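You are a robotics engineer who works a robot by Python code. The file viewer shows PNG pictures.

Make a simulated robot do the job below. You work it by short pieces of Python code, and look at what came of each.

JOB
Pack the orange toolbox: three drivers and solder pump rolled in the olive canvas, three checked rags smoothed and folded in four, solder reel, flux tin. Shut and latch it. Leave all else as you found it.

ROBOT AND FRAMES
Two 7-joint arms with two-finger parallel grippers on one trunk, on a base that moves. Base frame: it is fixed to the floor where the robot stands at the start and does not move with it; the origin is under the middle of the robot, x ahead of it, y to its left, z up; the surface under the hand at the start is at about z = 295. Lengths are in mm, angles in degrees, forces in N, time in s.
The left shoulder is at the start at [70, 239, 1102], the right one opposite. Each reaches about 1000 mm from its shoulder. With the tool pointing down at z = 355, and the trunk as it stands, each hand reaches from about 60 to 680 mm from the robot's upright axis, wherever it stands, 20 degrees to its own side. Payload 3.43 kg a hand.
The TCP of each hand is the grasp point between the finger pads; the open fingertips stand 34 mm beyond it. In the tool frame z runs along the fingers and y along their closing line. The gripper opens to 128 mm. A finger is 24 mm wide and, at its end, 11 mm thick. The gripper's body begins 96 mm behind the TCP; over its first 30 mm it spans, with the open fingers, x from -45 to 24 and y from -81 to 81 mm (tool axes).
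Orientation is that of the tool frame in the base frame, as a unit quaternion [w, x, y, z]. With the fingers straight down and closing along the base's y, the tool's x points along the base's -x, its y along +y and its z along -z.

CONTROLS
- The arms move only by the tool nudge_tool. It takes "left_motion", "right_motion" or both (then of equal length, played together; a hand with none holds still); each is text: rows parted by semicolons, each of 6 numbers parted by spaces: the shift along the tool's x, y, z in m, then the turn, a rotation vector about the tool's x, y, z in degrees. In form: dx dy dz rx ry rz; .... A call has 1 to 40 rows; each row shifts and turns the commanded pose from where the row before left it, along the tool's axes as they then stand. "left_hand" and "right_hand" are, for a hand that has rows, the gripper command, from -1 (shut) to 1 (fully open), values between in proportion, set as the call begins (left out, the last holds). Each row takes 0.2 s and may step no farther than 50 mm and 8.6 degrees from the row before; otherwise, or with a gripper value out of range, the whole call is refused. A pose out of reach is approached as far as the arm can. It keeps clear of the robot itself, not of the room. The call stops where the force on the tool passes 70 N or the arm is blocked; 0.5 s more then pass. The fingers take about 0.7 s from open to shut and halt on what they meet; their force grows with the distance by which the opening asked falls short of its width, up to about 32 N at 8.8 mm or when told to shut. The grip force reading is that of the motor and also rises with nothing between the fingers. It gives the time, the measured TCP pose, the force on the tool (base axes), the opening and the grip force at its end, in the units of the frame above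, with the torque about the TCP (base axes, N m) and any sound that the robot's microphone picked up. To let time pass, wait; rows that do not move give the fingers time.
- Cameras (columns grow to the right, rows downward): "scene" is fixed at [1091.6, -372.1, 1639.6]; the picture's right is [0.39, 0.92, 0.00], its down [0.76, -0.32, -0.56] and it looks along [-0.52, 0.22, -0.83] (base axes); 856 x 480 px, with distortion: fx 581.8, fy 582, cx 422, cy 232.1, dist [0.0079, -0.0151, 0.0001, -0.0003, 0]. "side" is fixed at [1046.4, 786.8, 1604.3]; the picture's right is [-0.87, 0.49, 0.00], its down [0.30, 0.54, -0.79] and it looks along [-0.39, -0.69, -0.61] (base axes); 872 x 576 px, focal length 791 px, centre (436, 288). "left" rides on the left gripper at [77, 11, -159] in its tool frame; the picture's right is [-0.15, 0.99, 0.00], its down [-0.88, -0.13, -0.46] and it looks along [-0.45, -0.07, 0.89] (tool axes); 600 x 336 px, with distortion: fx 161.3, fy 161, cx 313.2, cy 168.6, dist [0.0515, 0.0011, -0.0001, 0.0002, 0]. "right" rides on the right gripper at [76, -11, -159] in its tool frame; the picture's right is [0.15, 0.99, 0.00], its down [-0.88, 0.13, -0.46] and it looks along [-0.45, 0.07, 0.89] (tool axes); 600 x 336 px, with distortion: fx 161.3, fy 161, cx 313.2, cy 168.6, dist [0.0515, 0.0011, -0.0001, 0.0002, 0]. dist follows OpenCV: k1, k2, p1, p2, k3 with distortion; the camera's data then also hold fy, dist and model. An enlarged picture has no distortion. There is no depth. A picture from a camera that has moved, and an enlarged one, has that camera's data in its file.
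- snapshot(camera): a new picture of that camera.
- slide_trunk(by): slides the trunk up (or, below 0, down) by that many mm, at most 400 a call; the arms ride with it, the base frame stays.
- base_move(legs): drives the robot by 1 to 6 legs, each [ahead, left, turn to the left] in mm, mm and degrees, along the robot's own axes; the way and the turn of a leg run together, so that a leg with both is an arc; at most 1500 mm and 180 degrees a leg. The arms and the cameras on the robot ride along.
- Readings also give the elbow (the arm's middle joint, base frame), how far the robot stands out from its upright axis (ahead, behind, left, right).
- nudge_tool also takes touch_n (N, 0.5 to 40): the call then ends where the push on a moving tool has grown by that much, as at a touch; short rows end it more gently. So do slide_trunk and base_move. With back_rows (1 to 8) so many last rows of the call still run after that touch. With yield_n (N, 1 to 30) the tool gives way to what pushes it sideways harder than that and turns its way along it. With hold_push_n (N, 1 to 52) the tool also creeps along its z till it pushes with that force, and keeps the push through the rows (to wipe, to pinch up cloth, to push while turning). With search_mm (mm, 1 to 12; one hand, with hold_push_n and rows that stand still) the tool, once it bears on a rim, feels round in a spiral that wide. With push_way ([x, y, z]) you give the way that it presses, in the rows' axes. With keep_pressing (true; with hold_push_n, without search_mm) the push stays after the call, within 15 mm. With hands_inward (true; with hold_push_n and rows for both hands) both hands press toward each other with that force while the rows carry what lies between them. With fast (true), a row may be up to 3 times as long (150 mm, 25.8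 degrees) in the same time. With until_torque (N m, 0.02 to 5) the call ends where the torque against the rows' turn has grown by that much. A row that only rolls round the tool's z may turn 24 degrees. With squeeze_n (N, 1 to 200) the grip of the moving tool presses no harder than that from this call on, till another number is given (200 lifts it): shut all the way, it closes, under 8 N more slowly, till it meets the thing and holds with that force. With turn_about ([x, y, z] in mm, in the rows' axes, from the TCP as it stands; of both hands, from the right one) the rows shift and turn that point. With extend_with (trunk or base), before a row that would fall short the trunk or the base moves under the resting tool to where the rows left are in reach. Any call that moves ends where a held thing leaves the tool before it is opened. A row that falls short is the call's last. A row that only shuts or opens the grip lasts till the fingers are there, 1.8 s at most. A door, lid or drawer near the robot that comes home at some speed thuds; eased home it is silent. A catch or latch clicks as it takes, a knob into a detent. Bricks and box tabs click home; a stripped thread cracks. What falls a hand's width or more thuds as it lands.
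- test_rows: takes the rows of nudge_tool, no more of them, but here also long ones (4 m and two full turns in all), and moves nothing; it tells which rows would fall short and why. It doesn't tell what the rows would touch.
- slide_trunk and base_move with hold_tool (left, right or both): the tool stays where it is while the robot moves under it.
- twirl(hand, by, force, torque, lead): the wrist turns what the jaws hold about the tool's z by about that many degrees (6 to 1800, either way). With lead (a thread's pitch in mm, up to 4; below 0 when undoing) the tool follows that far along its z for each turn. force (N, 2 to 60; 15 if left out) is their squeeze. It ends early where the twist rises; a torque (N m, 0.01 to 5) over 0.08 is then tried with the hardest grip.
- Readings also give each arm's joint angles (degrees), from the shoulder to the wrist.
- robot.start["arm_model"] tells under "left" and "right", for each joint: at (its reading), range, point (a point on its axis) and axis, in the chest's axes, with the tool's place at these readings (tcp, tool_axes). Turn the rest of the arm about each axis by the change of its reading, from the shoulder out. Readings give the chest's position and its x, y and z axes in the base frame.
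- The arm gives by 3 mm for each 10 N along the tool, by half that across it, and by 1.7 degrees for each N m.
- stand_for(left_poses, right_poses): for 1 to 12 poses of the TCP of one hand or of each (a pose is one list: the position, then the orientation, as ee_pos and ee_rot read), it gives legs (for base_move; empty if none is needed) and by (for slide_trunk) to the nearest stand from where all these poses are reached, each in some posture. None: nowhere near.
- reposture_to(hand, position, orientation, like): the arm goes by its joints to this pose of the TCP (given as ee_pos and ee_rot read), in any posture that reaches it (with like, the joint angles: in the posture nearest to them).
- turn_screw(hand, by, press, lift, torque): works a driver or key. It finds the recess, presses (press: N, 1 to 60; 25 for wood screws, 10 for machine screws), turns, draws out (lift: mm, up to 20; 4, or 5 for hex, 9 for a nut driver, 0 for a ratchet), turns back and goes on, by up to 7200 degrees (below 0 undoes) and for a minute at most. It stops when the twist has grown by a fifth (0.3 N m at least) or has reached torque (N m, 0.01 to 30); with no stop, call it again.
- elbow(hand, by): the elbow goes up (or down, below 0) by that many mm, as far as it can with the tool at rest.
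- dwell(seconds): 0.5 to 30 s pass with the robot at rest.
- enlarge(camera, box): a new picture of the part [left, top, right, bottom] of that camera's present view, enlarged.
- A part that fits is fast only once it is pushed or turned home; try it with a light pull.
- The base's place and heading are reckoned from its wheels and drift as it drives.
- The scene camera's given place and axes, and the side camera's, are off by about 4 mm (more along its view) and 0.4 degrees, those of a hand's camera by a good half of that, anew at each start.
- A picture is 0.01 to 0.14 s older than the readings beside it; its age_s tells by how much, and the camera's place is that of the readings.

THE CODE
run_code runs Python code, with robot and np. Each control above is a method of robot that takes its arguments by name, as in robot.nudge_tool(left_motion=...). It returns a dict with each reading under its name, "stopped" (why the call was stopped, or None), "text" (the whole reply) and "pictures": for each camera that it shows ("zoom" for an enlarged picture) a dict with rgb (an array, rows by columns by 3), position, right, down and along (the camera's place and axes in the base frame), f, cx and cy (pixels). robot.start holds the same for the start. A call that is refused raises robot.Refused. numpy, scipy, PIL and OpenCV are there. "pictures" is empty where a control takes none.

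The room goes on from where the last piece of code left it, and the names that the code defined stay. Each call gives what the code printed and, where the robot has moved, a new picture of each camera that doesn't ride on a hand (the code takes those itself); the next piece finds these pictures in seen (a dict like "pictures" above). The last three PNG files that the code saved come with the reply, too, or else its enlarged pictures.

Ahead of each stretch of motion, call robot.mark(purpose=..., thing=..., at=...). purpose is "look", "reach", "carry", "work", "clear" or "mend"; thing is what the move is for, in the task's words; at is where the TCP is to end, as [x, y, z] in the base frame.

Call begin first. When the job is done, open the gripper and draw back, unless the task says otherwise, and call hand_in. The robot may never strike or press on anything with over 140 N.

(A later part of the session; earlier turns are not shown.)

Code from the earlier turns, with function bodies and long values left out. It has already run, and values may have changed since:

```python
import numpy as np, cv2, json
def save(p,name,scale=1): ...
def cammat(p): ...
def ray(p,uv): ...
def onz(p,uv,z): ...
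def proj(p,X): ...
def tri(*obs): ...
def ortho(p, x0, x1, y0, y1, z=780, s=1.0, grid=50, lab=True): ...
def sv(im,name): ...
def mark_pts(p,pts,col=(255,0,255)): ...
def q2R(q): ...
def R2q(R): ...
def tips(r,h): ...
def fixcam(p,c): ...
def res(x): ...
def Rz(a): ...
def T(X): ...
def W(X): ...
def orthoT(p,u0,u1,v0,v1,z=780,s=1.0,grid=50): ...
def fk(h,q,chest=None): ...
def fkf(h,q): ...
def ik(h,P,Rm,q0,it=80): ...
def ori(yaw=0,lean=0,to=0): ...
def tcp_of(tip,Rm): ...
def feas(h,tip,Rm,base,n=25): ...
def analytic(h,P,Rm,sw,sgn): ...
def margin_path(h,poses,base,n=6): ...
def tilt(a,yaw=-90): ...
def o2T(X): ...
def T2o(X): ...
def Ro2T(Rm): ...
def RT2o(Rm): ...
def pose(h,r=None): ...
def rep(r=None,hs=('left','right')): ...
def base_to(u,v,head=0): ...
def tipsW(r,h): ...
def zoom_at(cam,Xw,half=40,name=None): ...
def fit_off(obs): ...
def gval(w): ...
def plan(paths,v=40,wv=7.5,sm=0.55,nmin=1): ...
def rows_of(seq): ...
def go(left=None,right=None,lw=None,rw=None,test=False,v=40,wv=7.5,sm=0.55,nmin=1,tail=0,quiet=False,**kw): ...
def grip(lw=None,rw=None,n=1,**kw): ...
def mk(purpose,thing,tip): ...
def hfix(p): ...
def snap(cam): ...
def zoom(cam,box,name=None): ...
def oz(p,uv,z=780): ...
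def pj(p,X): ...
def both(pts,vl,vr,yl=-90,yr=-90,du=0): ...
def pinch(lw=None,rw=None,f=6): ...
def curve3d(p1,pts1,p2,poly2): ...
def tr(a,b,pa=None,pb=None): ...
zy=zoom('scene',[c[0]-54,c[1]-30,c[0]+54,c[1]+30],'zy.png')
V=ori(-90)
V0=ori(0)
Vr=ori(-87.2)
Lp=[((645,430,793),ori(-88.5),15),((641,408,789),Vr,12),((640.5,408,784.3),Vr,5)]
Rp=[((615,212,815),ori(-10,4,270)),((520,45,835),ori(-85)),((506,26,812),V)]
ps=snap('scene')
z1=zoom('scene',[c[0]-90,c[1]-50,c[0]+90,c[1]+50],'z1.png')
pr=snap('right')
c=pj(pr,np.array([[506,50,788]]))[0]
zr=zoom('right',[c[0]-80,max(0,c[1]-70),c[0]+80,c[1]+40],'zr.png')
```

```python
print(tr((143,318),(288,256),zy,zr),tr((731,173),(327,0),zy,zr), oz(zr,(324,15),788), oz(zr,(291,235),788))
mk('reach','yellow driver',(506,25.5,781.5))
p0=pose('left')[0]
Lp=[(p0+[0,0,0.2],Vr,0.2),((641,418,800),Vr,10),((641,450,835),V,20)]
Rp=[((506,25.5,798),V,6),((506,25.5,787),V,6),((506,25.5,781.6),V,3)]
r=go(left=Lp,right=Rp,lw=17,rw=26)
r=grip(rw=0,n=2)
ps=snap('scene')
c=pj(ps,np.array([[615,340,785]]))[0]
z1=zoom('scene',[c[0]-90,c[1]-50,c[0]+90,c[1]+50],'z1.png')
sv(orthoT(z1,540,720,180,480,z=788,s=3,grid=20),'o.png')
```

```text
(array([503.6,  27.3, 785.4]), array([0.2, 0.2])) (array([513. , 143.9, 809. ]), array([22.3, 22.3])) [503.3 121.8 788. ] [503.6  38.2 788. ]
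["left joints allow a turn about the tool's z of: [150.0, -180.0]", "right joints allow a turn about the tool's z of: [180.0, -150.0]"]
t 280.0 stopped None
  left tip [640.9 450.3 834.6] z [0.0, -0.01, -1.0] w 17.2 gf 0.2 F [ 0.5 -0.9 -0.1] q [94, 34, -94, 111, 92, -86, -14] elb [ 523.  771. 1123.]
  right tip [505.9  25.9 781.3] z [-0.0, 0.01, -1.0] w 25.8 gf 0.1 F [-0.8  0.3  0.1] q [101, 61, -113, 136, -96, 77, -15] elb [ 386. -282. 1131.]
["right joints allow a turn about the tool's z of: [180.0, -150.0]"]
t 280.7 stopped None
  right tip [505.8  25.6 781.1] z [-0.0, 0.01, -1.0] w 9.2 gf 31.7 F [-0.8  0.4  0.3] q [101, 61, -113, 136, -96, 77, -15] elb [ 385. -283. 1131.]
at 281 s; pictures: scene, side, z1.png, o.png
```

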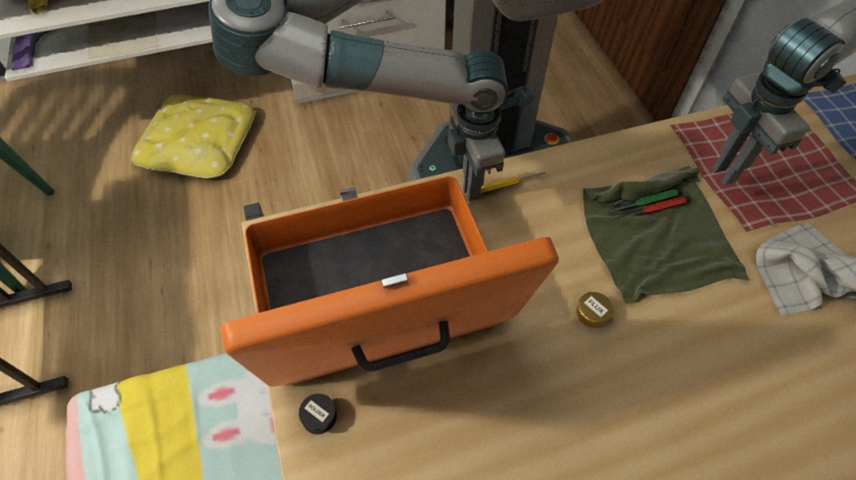

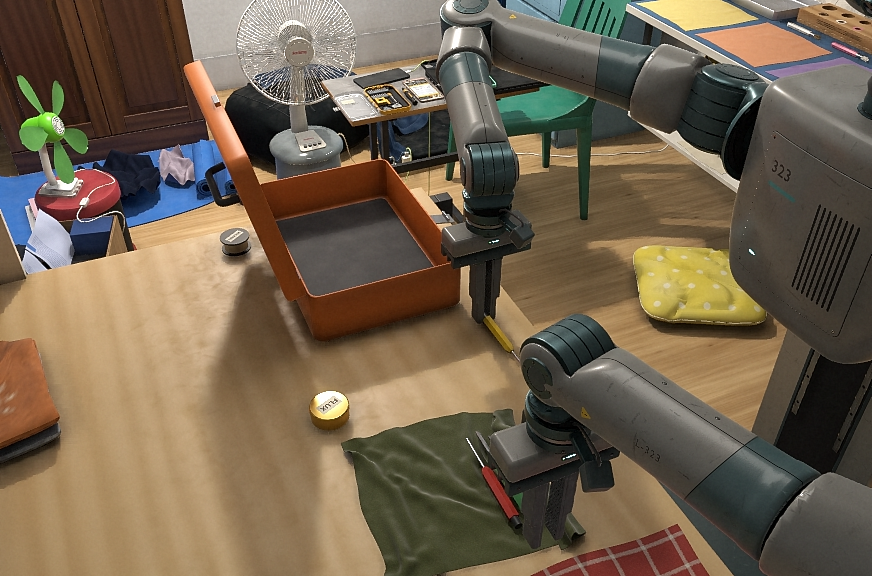

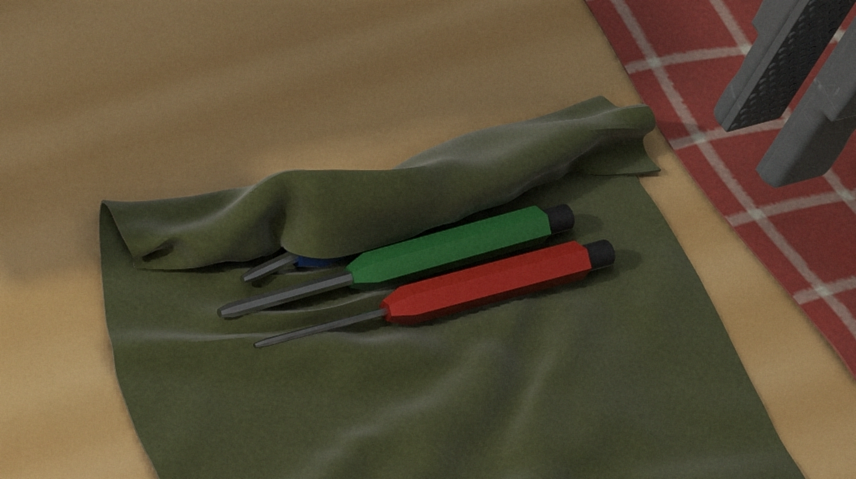

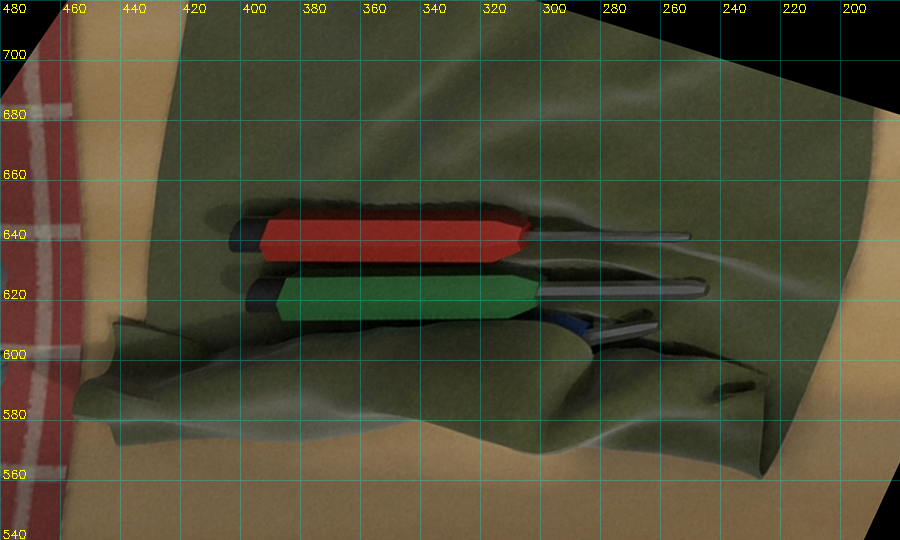

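```python
mk('carry','yellow driver',(658.5,237,783.3))
Rp=[((510,30,815),V,15),((590,130,832),V,35),((657,232,815),V,30),((658.5,237,795),V,10),((658.5,237,783.4),V,4)]
r=go(right=Rp)
ps=snap('scene')
c=pj(ps,np.array([[615,340,785]]))[0]
z1=zoom('scene',[c[0]-90,c[1]-50,c[0]+90,c[1]+50],'z1.png')
pr=snap('right');c=pj(pr,np.array([[630,330,788]]))[0];print(c)
zr=zoom('right',[c[0]-100,max(0,c[1]-60),c[0]+100,c[1]+90],'zr.png')
```

```text
["right joints allow a turn about the tool's z of: [180.0, -160.0]"]
t 284.5 stopped None
  right tip [658.3 237.9 783.6] z [0.01, -0.01, -1.0] w 9.2 gf 31.8 F [-0.4  0.6 -0.3] q [98, 25, -107, 104, -87, 75, -12] elb [ 553.  -72. 1144.]
[297.8  63.8]
at 284 s; pictures: scene, side, z1.png, zr.png
```

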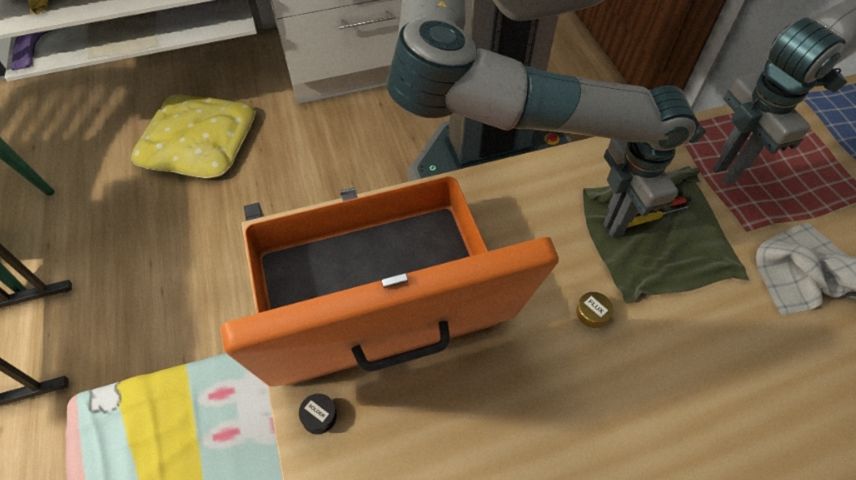

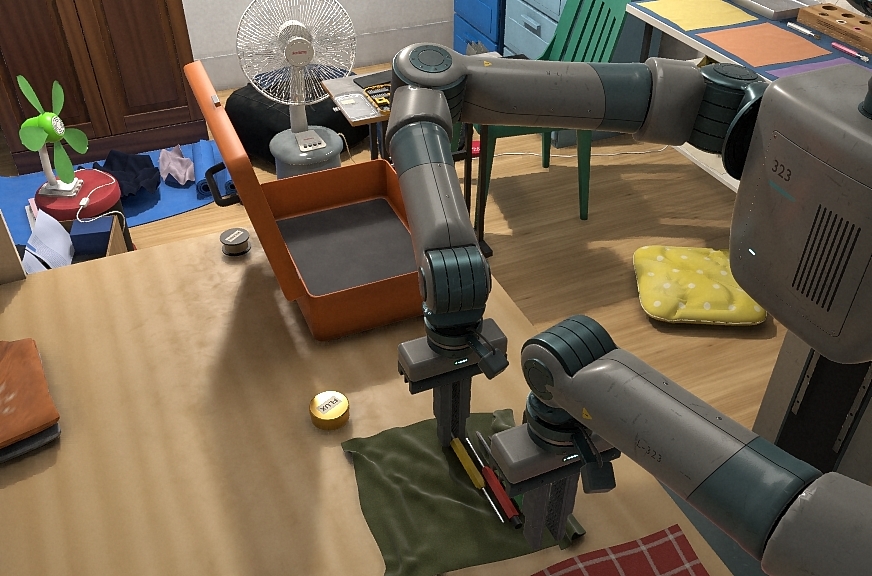

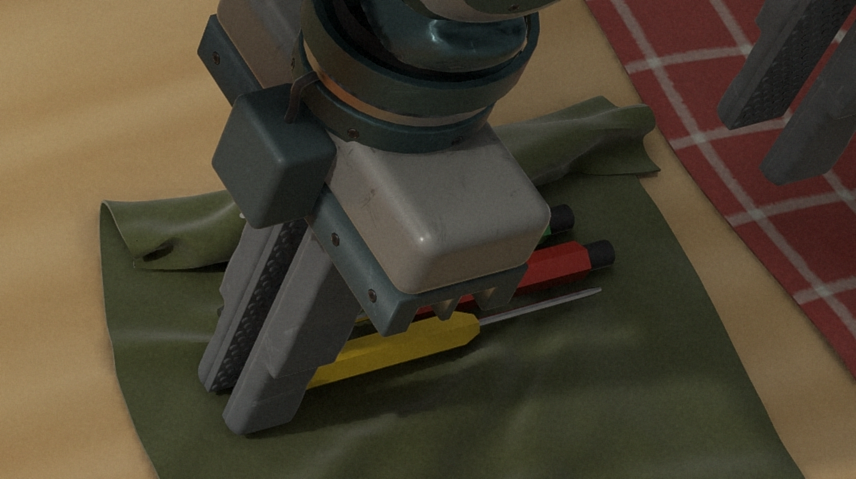

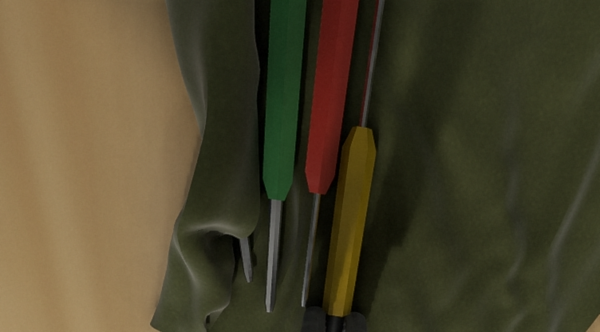

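```python
c=pj(pr,np.array([[590,235,785]]))[0];print(c)
zr=zoom('right',[c[0]-50,c[1]-45,c[0]+50,c[1]+25],'zr.png')
c=pj(ps,np.array([[588,245,785]]))[0]
z1=zoom('scene',[c[0]-36,c[1]-20,c[0]+36,c[1]+20],'z1.png')
pl=snap('left');c=pj(pl,np.array([[590,440,785]]))[0];print(c)
zl=zoom('left',[c[0]-50,c[1]-35,c[0]+50,c[1]+35],'zl.png')
```

```text
[258.4 148.3]
[282.  152.5]
at 284 s; pictures: zr.png, z1.png, zl.png
```

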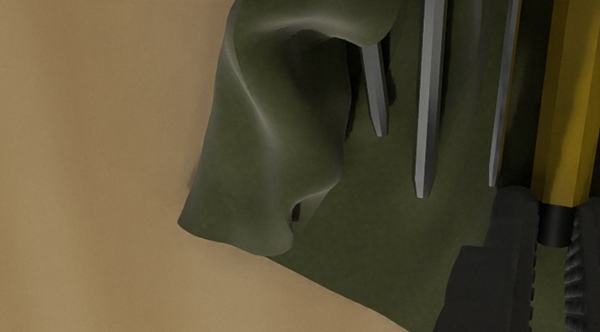

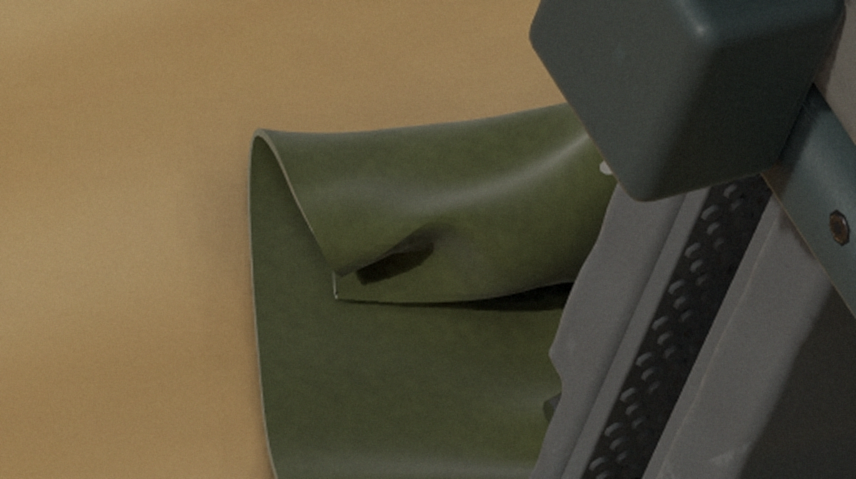

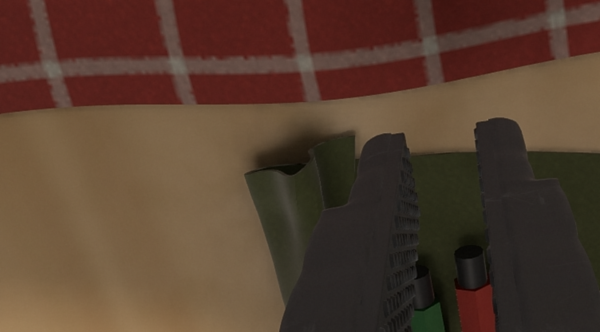

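```python
print('apex',tr((257,131),(179,224)))
print('zfold end',tr((335,270),(290,252)))
print('zfold inner',tr((432,235),(298,203)))
print('corner z782',oz(z1,(336,299),782.5))
for z in (783,786,789,792):
    X=oz(zr,(340,180),z);print(z,X,pj(z1,X[None])[0], '|', oz(zr,(350,110),z),pj(z1,oz(zr,(350,110),z)[None])[0])
c=pj(ps,np.array([[592,432,785]]))[0]
z2=zoom('scene',[c[0]-36,c[1]-20,c[0]+36,c[1]+20],'z2.png')
pd=snap('side');c=pj(pd,np.array([[592,432,785]]))[0];print(c)
z3=zoom('side',[c[0]-60,c[1]-40,c[0]+60,min(576,c[1]+40)],'z3.png')
c=pj(pd,np.array([[590,250,785]]))[0];print(c)
z4=zoom('side',[c[0]-60,c[1]-40,c[0]+60,min(576,c[1]+40)],'z4.png')
```

```text
apex (array([559.2, 227.9, 785.7]), array([0.2, 0.2]))
zfold end (array([589.2, 225.6, 788.5]), array([0.4, 0.4]))
zfold inner (array([591.3, 240.8, 792.4]), array([0.8, 0.8]))
corner z782 [591.1 226.6 782.5]
783 [600.2 245.4 783. ] [473.9 313.2] | [602.4 264.1 783. ] [589.7 294.7]
786 [601.  246.4 786. ] [487.3 303.3] | [603.  264.9 786. ] [601.6 285. ]
789 [601.7 247.5 789. ] [500.7 293.3] | [603.7 265.6 789. ] [613.5 275.3]
792 [602.4 248.6 792. ] [514.2 283.3] | [604.4 266.4 792. ] [625.5 265.5]
[567.3 534.1]
[499.9 428.2]
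at 284 s; pictures: z2.png, z3.png, z4.png
```

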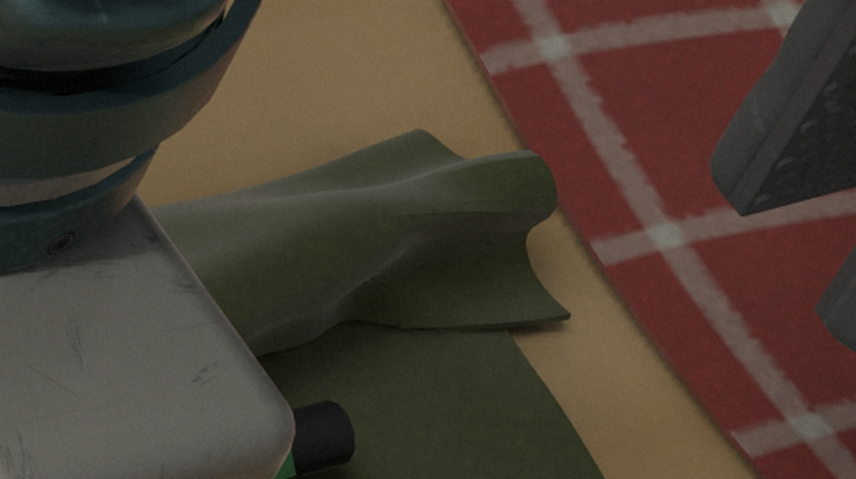

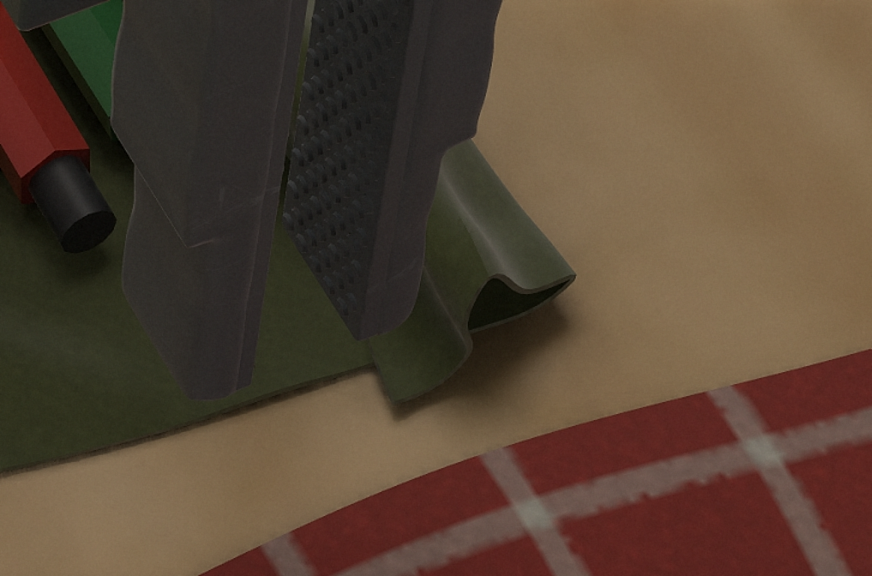

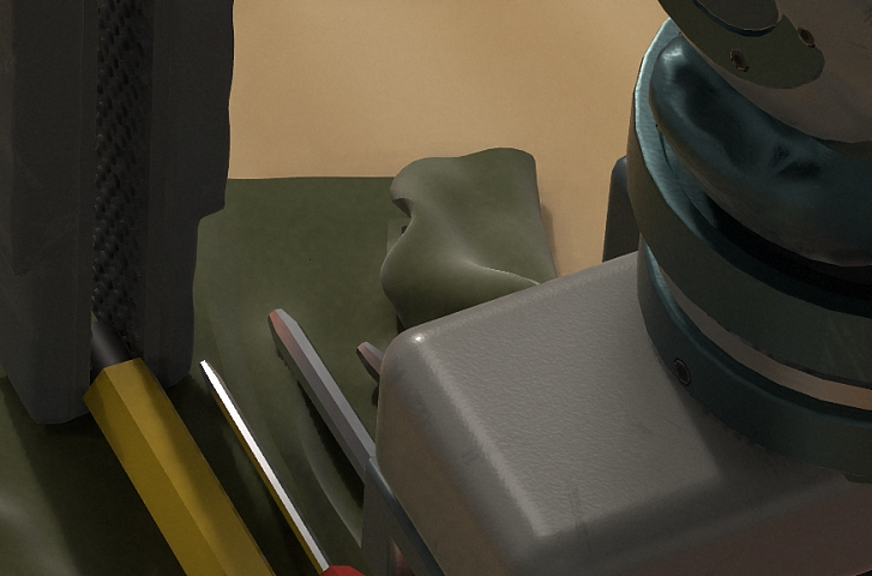

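```python
print('apex',tr((418,130),(574,276),z2,z3))
print('corner',tr((570,317),(393,415),z2,z3))
for a,b in [((548,165),(493,277)),((530,152),(500,277)),((556,200),(478,295)),((526,245),(471,345)),((470,160),(525,292))]:
    print(a,b,tr(a,b,z2,z3))
print(tr((313,150),(493,277),zl,z3),tr((246,174),(574,276),zl,z3))
```

```text
apex (array([571.6, 440.6, 788. ]), array([0.2, 0.2]))
corner (array([609.2, 447.8, 781.3]), array([0.3, 0.3]))
(548, 165) (493, 277) (array([592.2, 444.2, 802.9]), array([1.4, 1.4]))
(530, 152) (500, 277) (array([589.6, 443.6, 801.8]), array([0.4, 0.4]))
(556, 200) (478, 295) (array([595.7, 444.5, 799.5]), array([2.3, 2.3]))
(526, 245) (471, 345) (array([595.3, 445.2, 786.9]), array([1.7, 1.7]))
(470, 160) (525, 292) (array([582.2, 442. , 791.7]), array([0., 0.]))
(array([609.3, 465.7, 842.8]), array([0.3, 0.3])) (array([575.4, 444.6, 795.9]), array([0.4, 0.4]))
at 284 s; pictures: none, as the robot has not moved
```

```python
mk('reach','olive canvas flap',(593,237,784.5))
p0=pose('right')[0];l0=pose('left')[0]
Rp=[(p0+[0,-0.5,0.2],V,0.5),((658,232,800),V,10),((630,230,816),V,18),((594,236,806),V,18),((593,237,784.5),V,6)]
Lp=[(l0+[-1,0,0],V,1),((625,447,830),V,18),((605,440,822),V,18),((591,434,812),V,18),((590.5,433,789),V,6)]
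r=go(left=Lp,right=Rp,lw=24,rw=21)
r=grip(lw=0,rw=0,n=2)
ps=snap('scene')
c=pj(ps,np.array([[615,340,785]]))[0]
z1=zoom('scene',[c[0]-90,c[1]-50,c[0]+90,c[1]+50],'z1.png')
```

```text
["left joints allow a turn about the tool's z of: [160.0, -180.0]", "right joints allow a turn about the tool's z of: [170.0, -170.0]"]
t 287.5 stopped None
  left tip [589.9 433.1 789.3] z [-0.0, 0.0, -1.0] w 24.4 gf 0.0 F [ 0.9 -0.  -0.2] q [90, 33, -97, 118, 87, -84, -4] elb [ 528.  763. 1099.]
  right tip [593.6 236.8 785.1] z [-0.01, -0.0, -1.0] w 21.2 gf 0.1 F [-0.5  1.6  0.7] q [98, 27, -107, 116, -89, 75, -2] elb [ 548.  -86. 1146.]
["left joints allow a turn about the tool's z of: [160.0, -180.0]", "right joints allow a turn about the tool's z of: [170.0, -170.0]"]
t 288.2 stopped None
  left tip [589.9 433.6 789.4] z [-0.0, 0.0, -1.0] w 2.5 gf 31.9 F [ 0.6 -0.1  0.3] q [90, 33, -97, 118, 87, -84, -5] elb [ 528.  764. 1099.]
  right tip [593.5 237.3 785.6] z [-0.0, 0.01, -1.0] w 2.1 gf 32.0 F [-0.   0.2  1.2] q [98, 27, -107, 116, -90, 75, -2] elb [ 547.  -88. 1145.]
at 288 s; pictures: scene, side, z1.png
```

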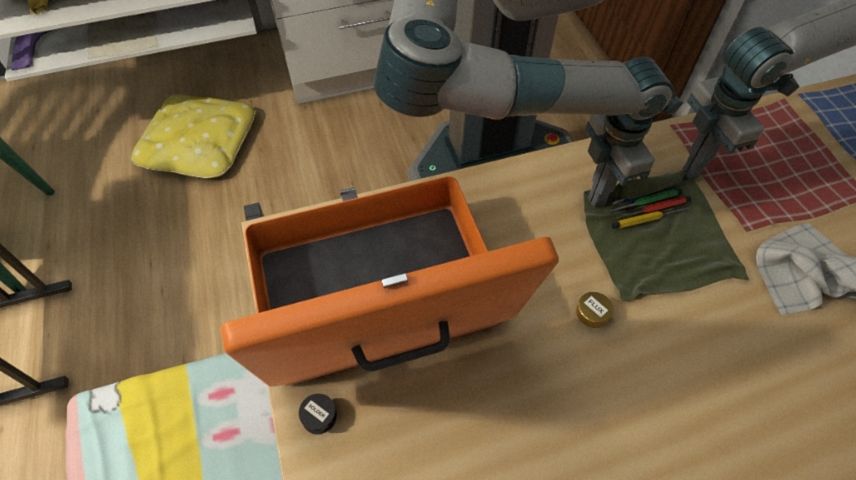

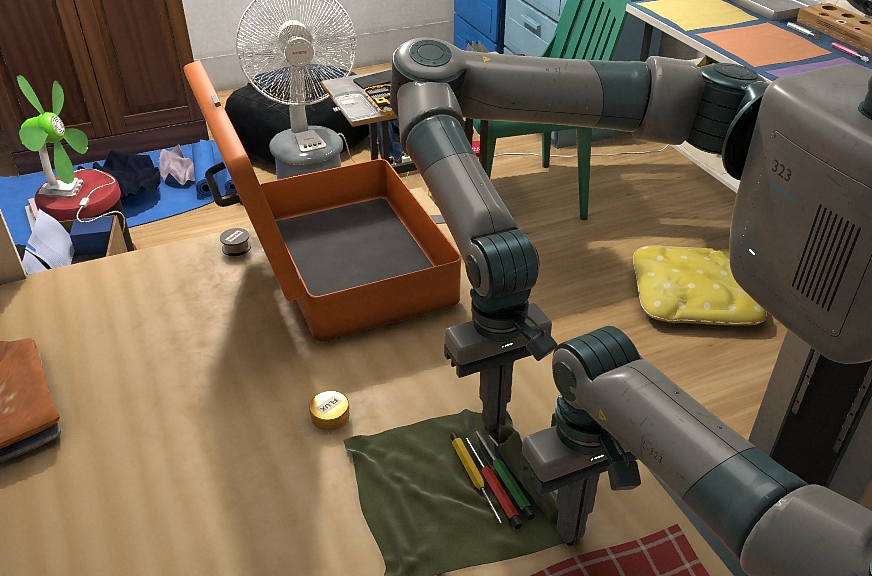

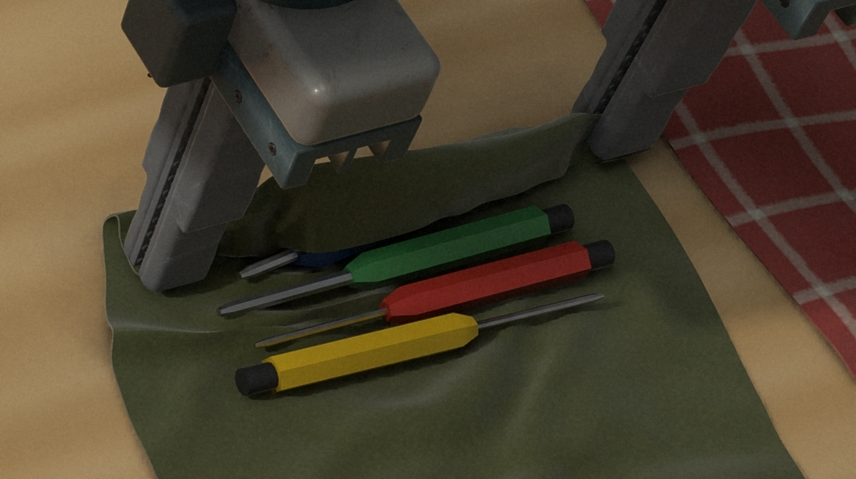

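```python
mk('work','olive canvas flap over the tools',(672,225,800))
Rp=[((593,235,805),V,8),((603,230,838),V,10)]
Lp=[((590,433,807),V,8),((602,431,836),V,10)]
r=go(left=Lp,right=Rp)
ps=snap('scene')
c=pj(ps,np.array([[615,340,795]]))[0]
z1=zoom('scene',[c[0]-90,c[1]-50,c[0]+90,c[1]+50],'z1.png')
pd=snap('side');c=pj(pd,np.array([[615,330,795]]))[0]
z3=zoom('side',[c[0]-110,c[1]-85,c[0]+130,min(576,c[1]+75)],'z3.png')
```

```text
["left joints allow a turn about the tool's z of: [160.0, -180.0]", "right joints allow a turn about the tool's z of: [180.0, -160.0]"]
t 290.3 stopped None
  left tip [601.7 430.6 835.7] z [-0.0, 0.0, -1.0] w 2.5 gf 32.1 F [ 0.5 -0.8 -0.7] q [95, 32, -95, 116, 93, -86, -6] elb [ 528.  760. 1130.]
  right tip [602.5 230.  837.4] z [0.0, -0.0, -1.0] w 2.1 gf 32.0 F [-0.1  1.1 -0.6] q [103, 28, -105, 116, -84, 78, -5] elb [ 539.  -95. 1179.]
at 290 s; pictures: scene, side, z1.png, z3.png
```

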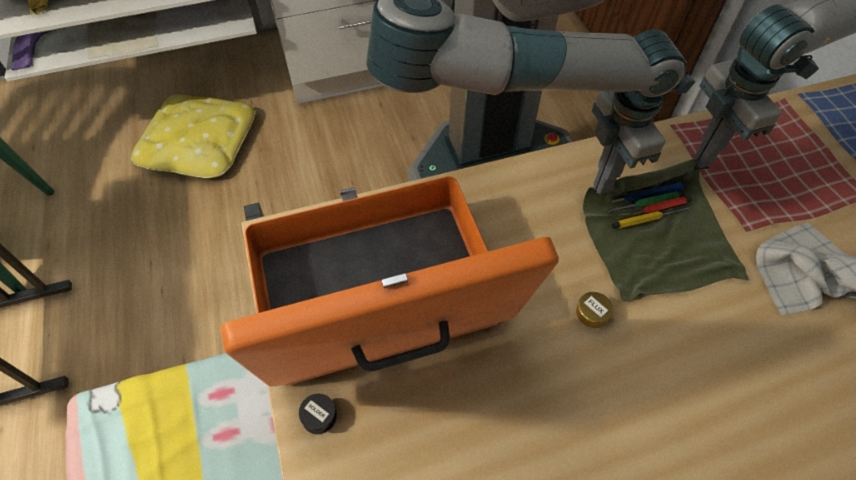

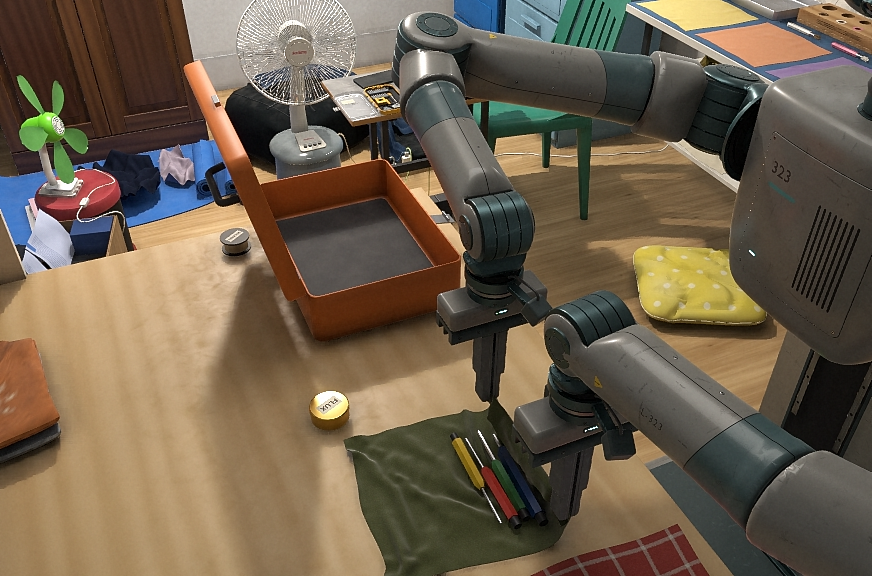

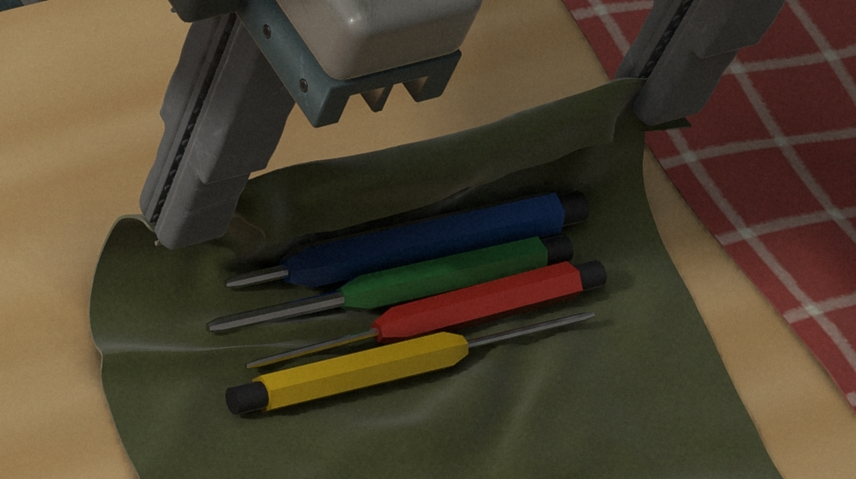

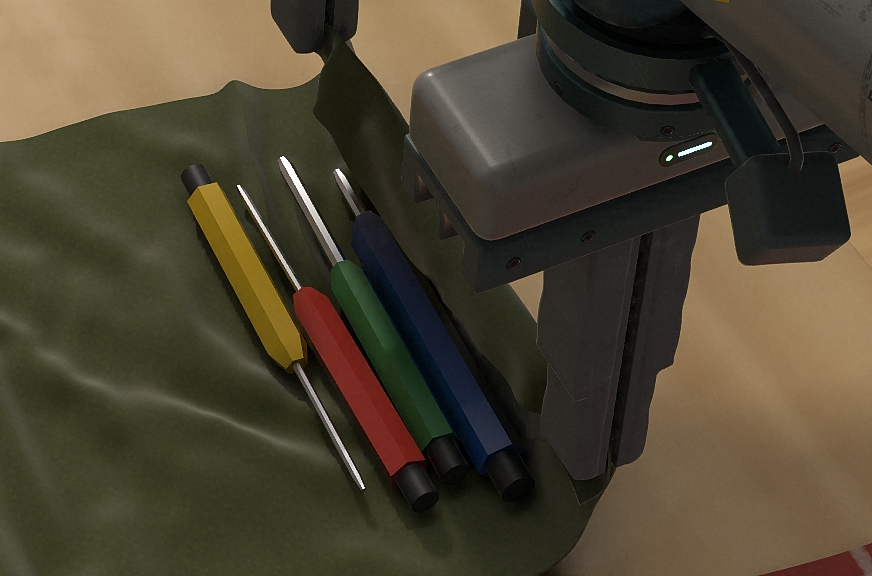

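```python
Rp=[((640,225,848),V,10),((682,221,832),V,10)]
Lp=[((636,429,843),V,10),((672,427,830),V,10)]
r=go(left=Lp,right=Rp)
def look(X=(640,330,795),hw=90,side=True):
    global ps,pd,z1,z3
    ps=snap('scene');c=pj(ps,np.array([X]))[0];hh=hw*0.56
    x0=min(max(0,c[0]-hw),856-2*hw);y0=min(max(0,c[1]-hh),480-2*hh)
    z1=zoom('scene',[x0,y0,x0+2*hw,y0+2*hh],'z1.png')
    if side:
        pd=snap('side');c=pj(pd,np.array([X]))[0];w=hw*1.4;h=w*0.66
        x0=min(max(0,c[0]-w),872-2*w);y0=min(max(0,c[1]-h),576-2*h)
        z3=zoom('side',[x0,y0,x0+2*w,y0+2*h],'z3.png')
look()
```

```text
["left joints allow a turn about the tool's z of: [150.0, -190.0]", "right joints allow a turn about the tool's z of: [190.0, -150.0]"]
t 293.1 stopped None
  left tip [672.1 426.7 830.1] z [0.01, -0.0, -1.0] w 2.5 gf 32.2 F [-0.   0.3  0.5] q [94, 30, -95, 104, 92, -86, -16] elb [ 539.  740. 1122.]
  right tip [682.3 220.6 832.4] z [-0.0, 0.0, -1.0] w 2.1 gf 32.3 F [ 0.   0.7 -0.2] q [100, 27, -104, 101, -83, 79, -17] elb [ 546.  -86. 1164.]
at 293 s; pictures: scene, side, z1.png, z3.png
```

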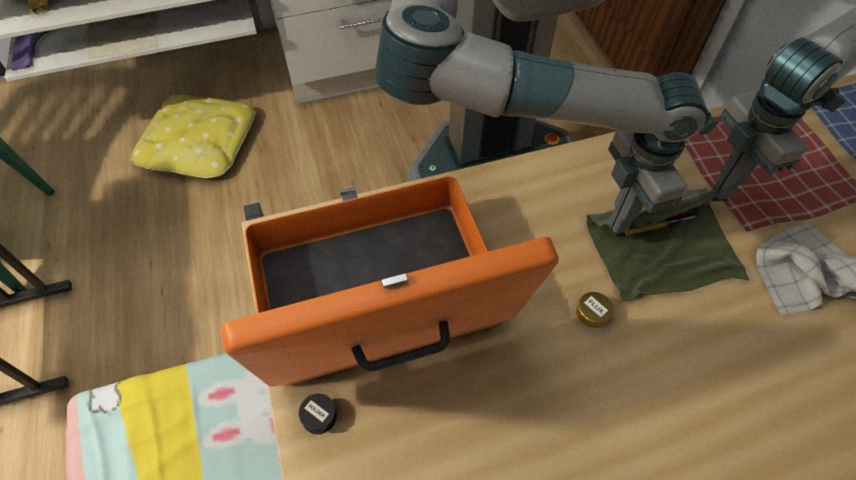

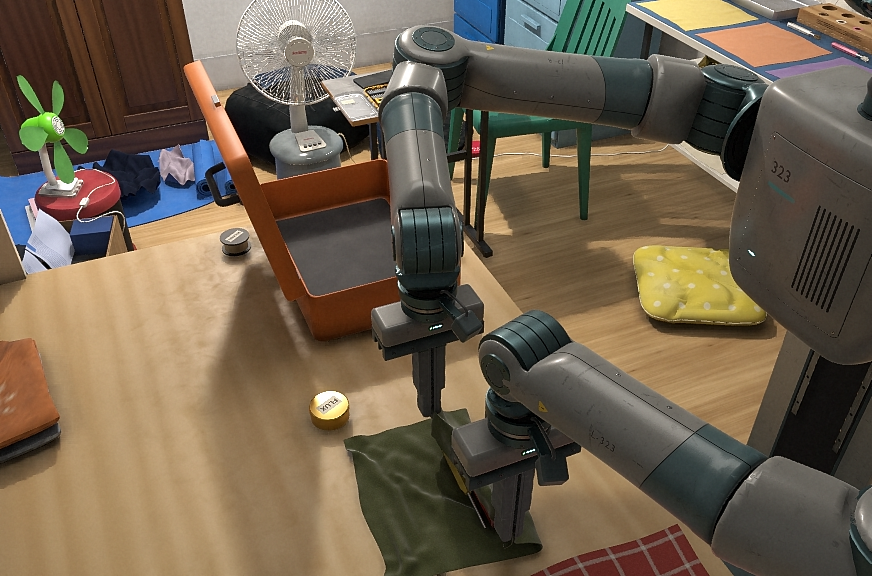

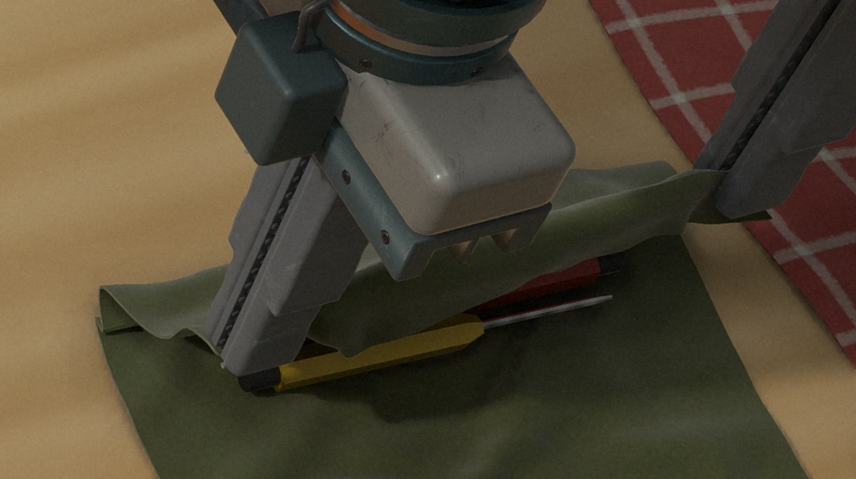

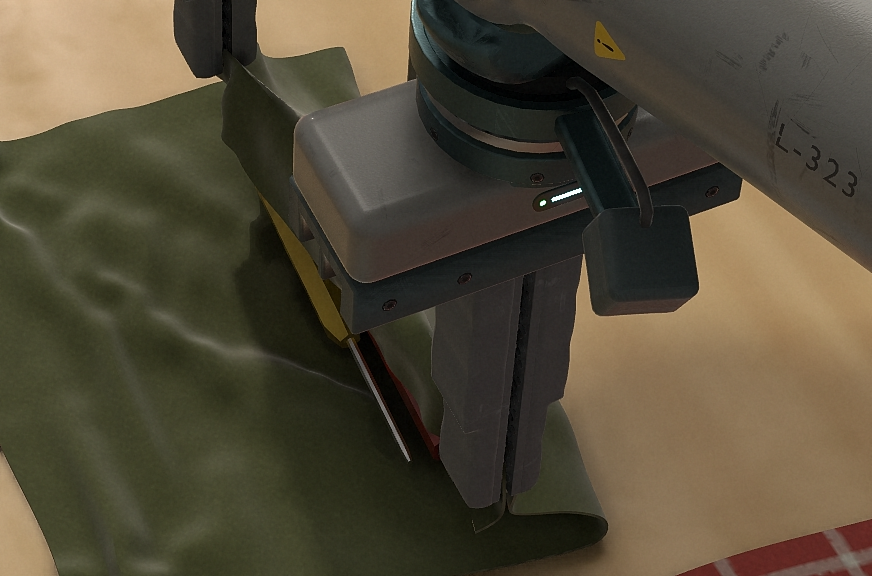

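```python
print('yellow tip',tr((612,297),(409,460),z1,z3),'neck',tr((484,326),(351,340),z1,z3), 'cap',oz(z1,(243,383),789))
print('hem low',tr((350,355),(226,142),z1,z3))
print('left corner',tr((771,215),(475,532),z1,z3))
print('fold left',tr((668,162),(607,525),z1,z3),'fold right',tr((101,287),(345,48),z1,z3))
print('red cap',oz(z1,(622,263),789))
pl=snap('left');pr=snap('right')
c=pj(pr,np.array([[655,320,800]]))[0];zr=zoom('right',[c[0]-100,max(0,c[1]-60),c[0]+100,c[1]+90],'zr.png')
c=pj(pl,np.array([[655,410,795]]))[0];zl=zoom('left',[c[0]-80,c[1]-45,c[0]+80,c[1]+45],'zl.png')
```

```text
yellow tip (array([680. , 387.2, 788.2]), array([0.5, 0.5])) neck (array([677.5, 333.7, 788.8]), array([0.8, 0.8])) cap [674.6 235.2 789. ]
hem low (array([693.4, 257.3, 823.5]), array([0., 0.]))
left corner (array([682.3, 439.7, 819.9]), array([0.5, 0.5]))
fold left (array([631.8, 439.8, 792.9]), array([0.8, 0.8])) fold right (array([619.2, 204.1, 790.5]), array([0.6, 0.6]))
red cap [668.1 398.8 789. ]
at 293 s; pictures: zr.png, zl.png
```

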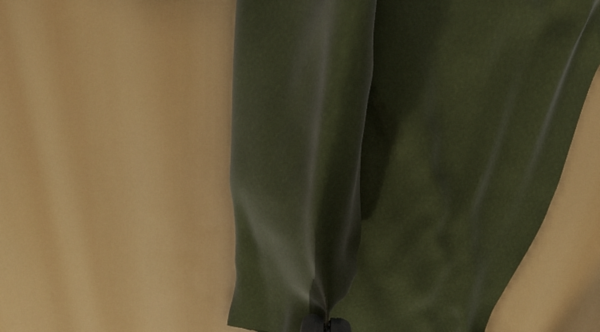

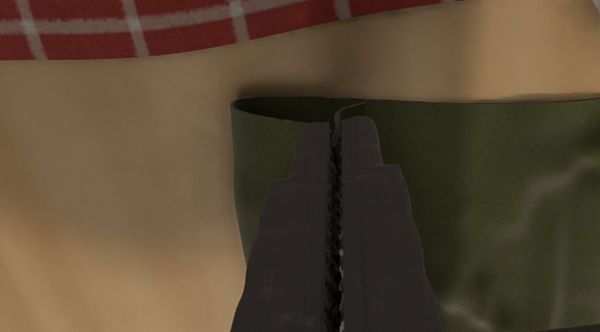

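```python
look((780,300,783),70)
sv(orthoT(z1,680,850,160,450,z=781,s=3,grid=20),'o.png')
```

```text
at 293 s; pictures: z1.png, z3.png, o.png
```

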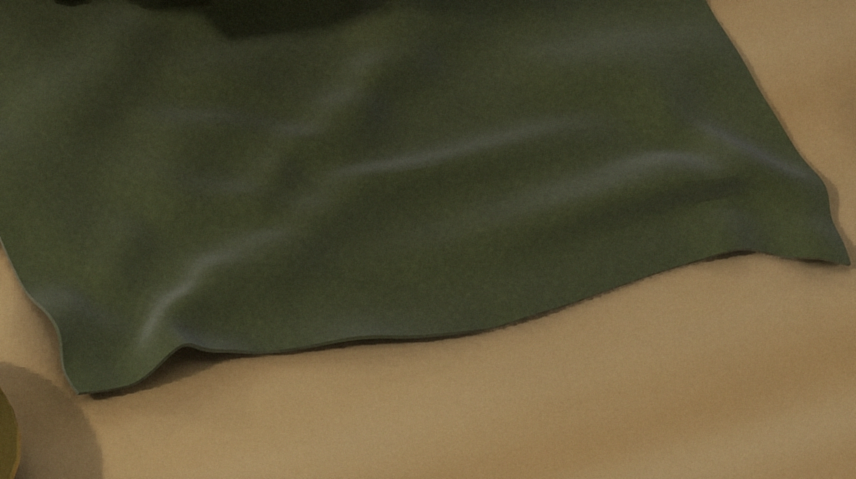

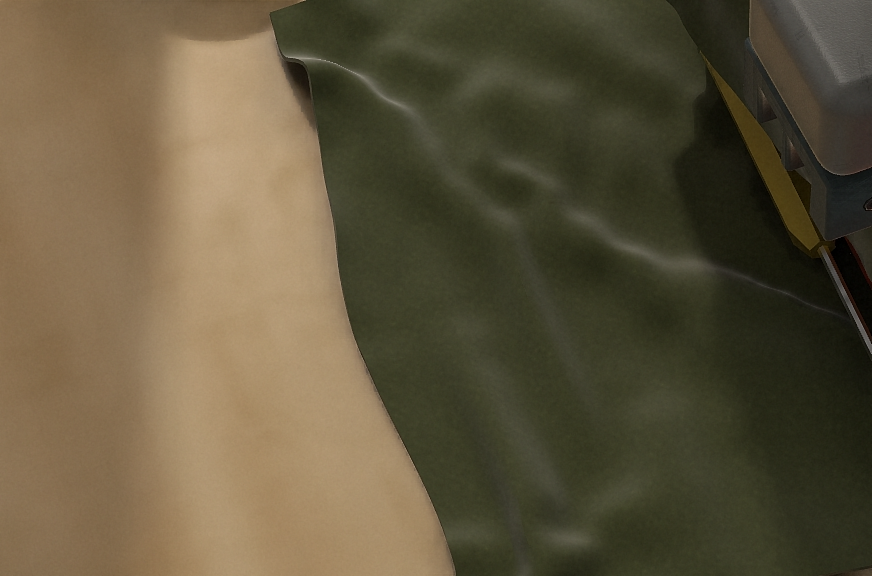

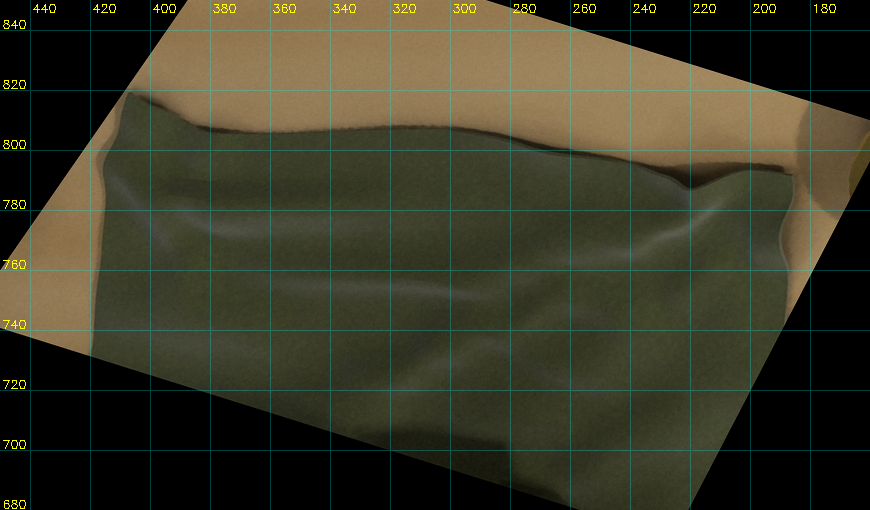

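```python
Rp=[((690,220,815),V,7),((692,219,797),V,5)]
Lp=[((683,426.5,815),V,7),((686,426,797),V,5)]
r=go(left=Lp,right=Rp)
look((660,320,795))
mk('reach','olive canvas far edge',(789,211,782))
l0=pose('left')[0];r0=pose('right')[0]
Rp=[(r0+[0,0,0.3],V,0.3),((694,217,818),V,10),((745,205,835),ori(-40),25),((789,211,815),V0,20)]
Lp=[(l0+[0,0,0.3],V,0.3),((688,428,818),V,10),((750,412,835),ori(-40),25),((803,388,815),V0,20)]
go(left=Lp,right=Rp,test=True)
```

```text
["left joints allow a turn about the tool's z of: [150.0, -190.0]", "right joints allow a turn about the tool's z of: [190.0, -150.0]"]
t 295.3 stopped None
  left tip [686.5 425.7 797.5] z [-0.0, 0.0, -1.0] w 2.5 gf 31.6 F [ 0.4 -0.6  0.2] q [91, 28, -96, 100, 90, -85, -19] elb [ 543.  732. 1102.]
  right tip [691.9 218.9 797.1] z [-0.0, -0.0, -1.0] w 2.1 gf 32.3 F [-0.9  1.2  0.4] q [98, 26, -106, 98, -85, 77, -19] elb [ 551.  -80. 1146.]
18 rows: every row is in reach
at 295 s; pictures: scene, side, z1.png, z3.png
```

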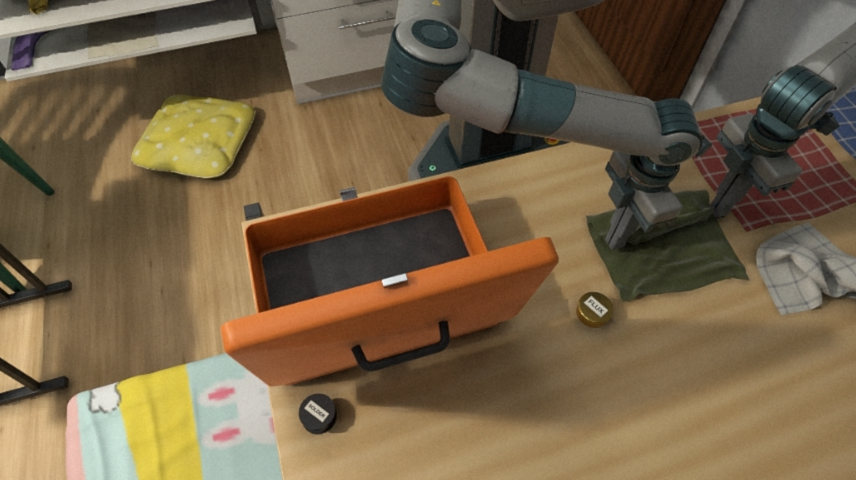

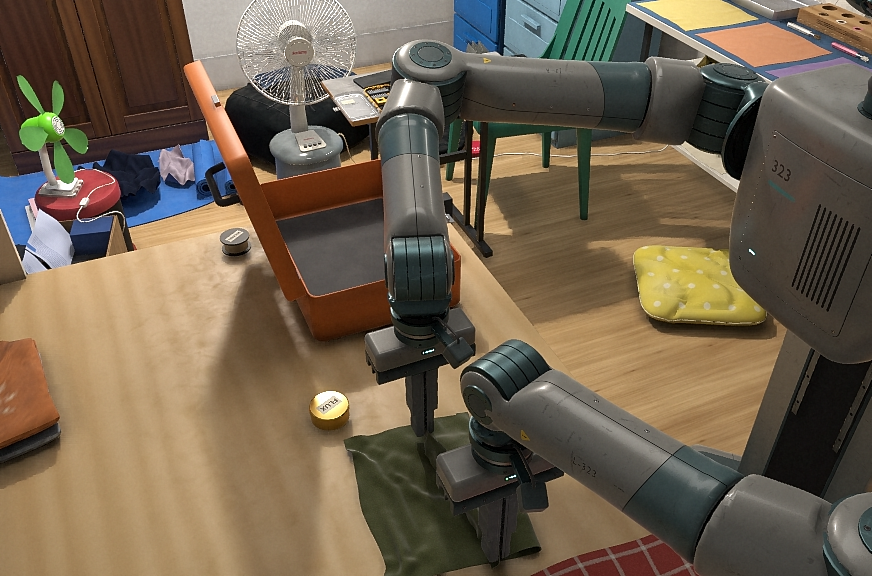

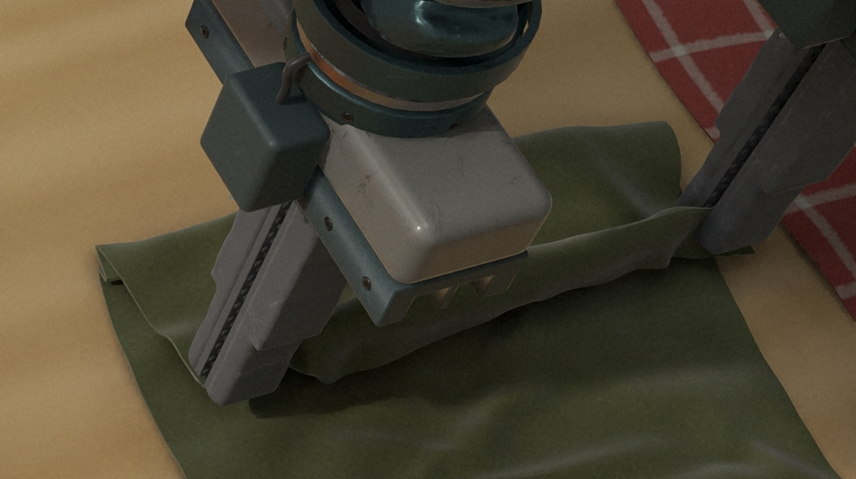

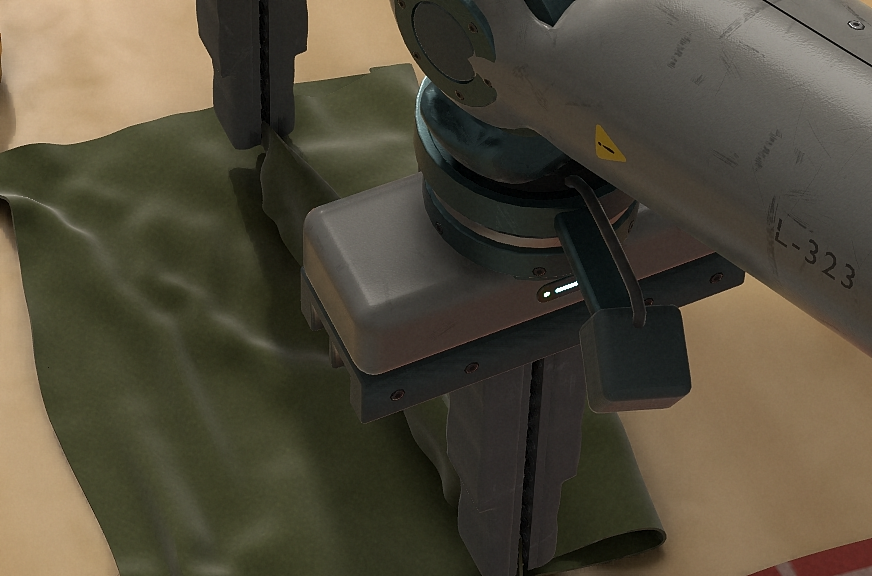

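```python
Rp=[(r0+[0,0,0.3],V,0.15)]+Rp[1:];Lp=[(l0+[0,0,0.3],V,0.15)]+Lp[1:]
r=go(left=Lp,right=Rp,lw=14,rw=14)
look((700,320,790),100)
pl=snap('left');pr=snap('right')
sv(orthoT(z1,580,850,160,470,z=785,s=2.5,grid=20),'o.png')
```

```text
["left joints allow a turn about the tool's z of: [220.0, -120.0]", "right joints allow a turn about the tool's z of: [300.0, -40.0]"]
t 300.0 stopped None
  left tip [802.3 387.2 814.4] z [-0.0, -0.01, -1.0] w 13.7 gf 0.1 F [-1.8 -2.7 -0.6] q [91, 16, -95, 70, 93, -86, 53] elb [ 573.  641. 1111.]
  right tip [788.7 210.9 814.1] z [0.0, 0.0, -1.0] w 14.1 gf 0.1 F [-1.4  1.2 -0.4] q [94, 21, -100, 77, -85, 82, -125] elb [ 565.  -46. 1128.]
at 300 s; pictures: scene, side, z1.png, z3.png, o.png
```

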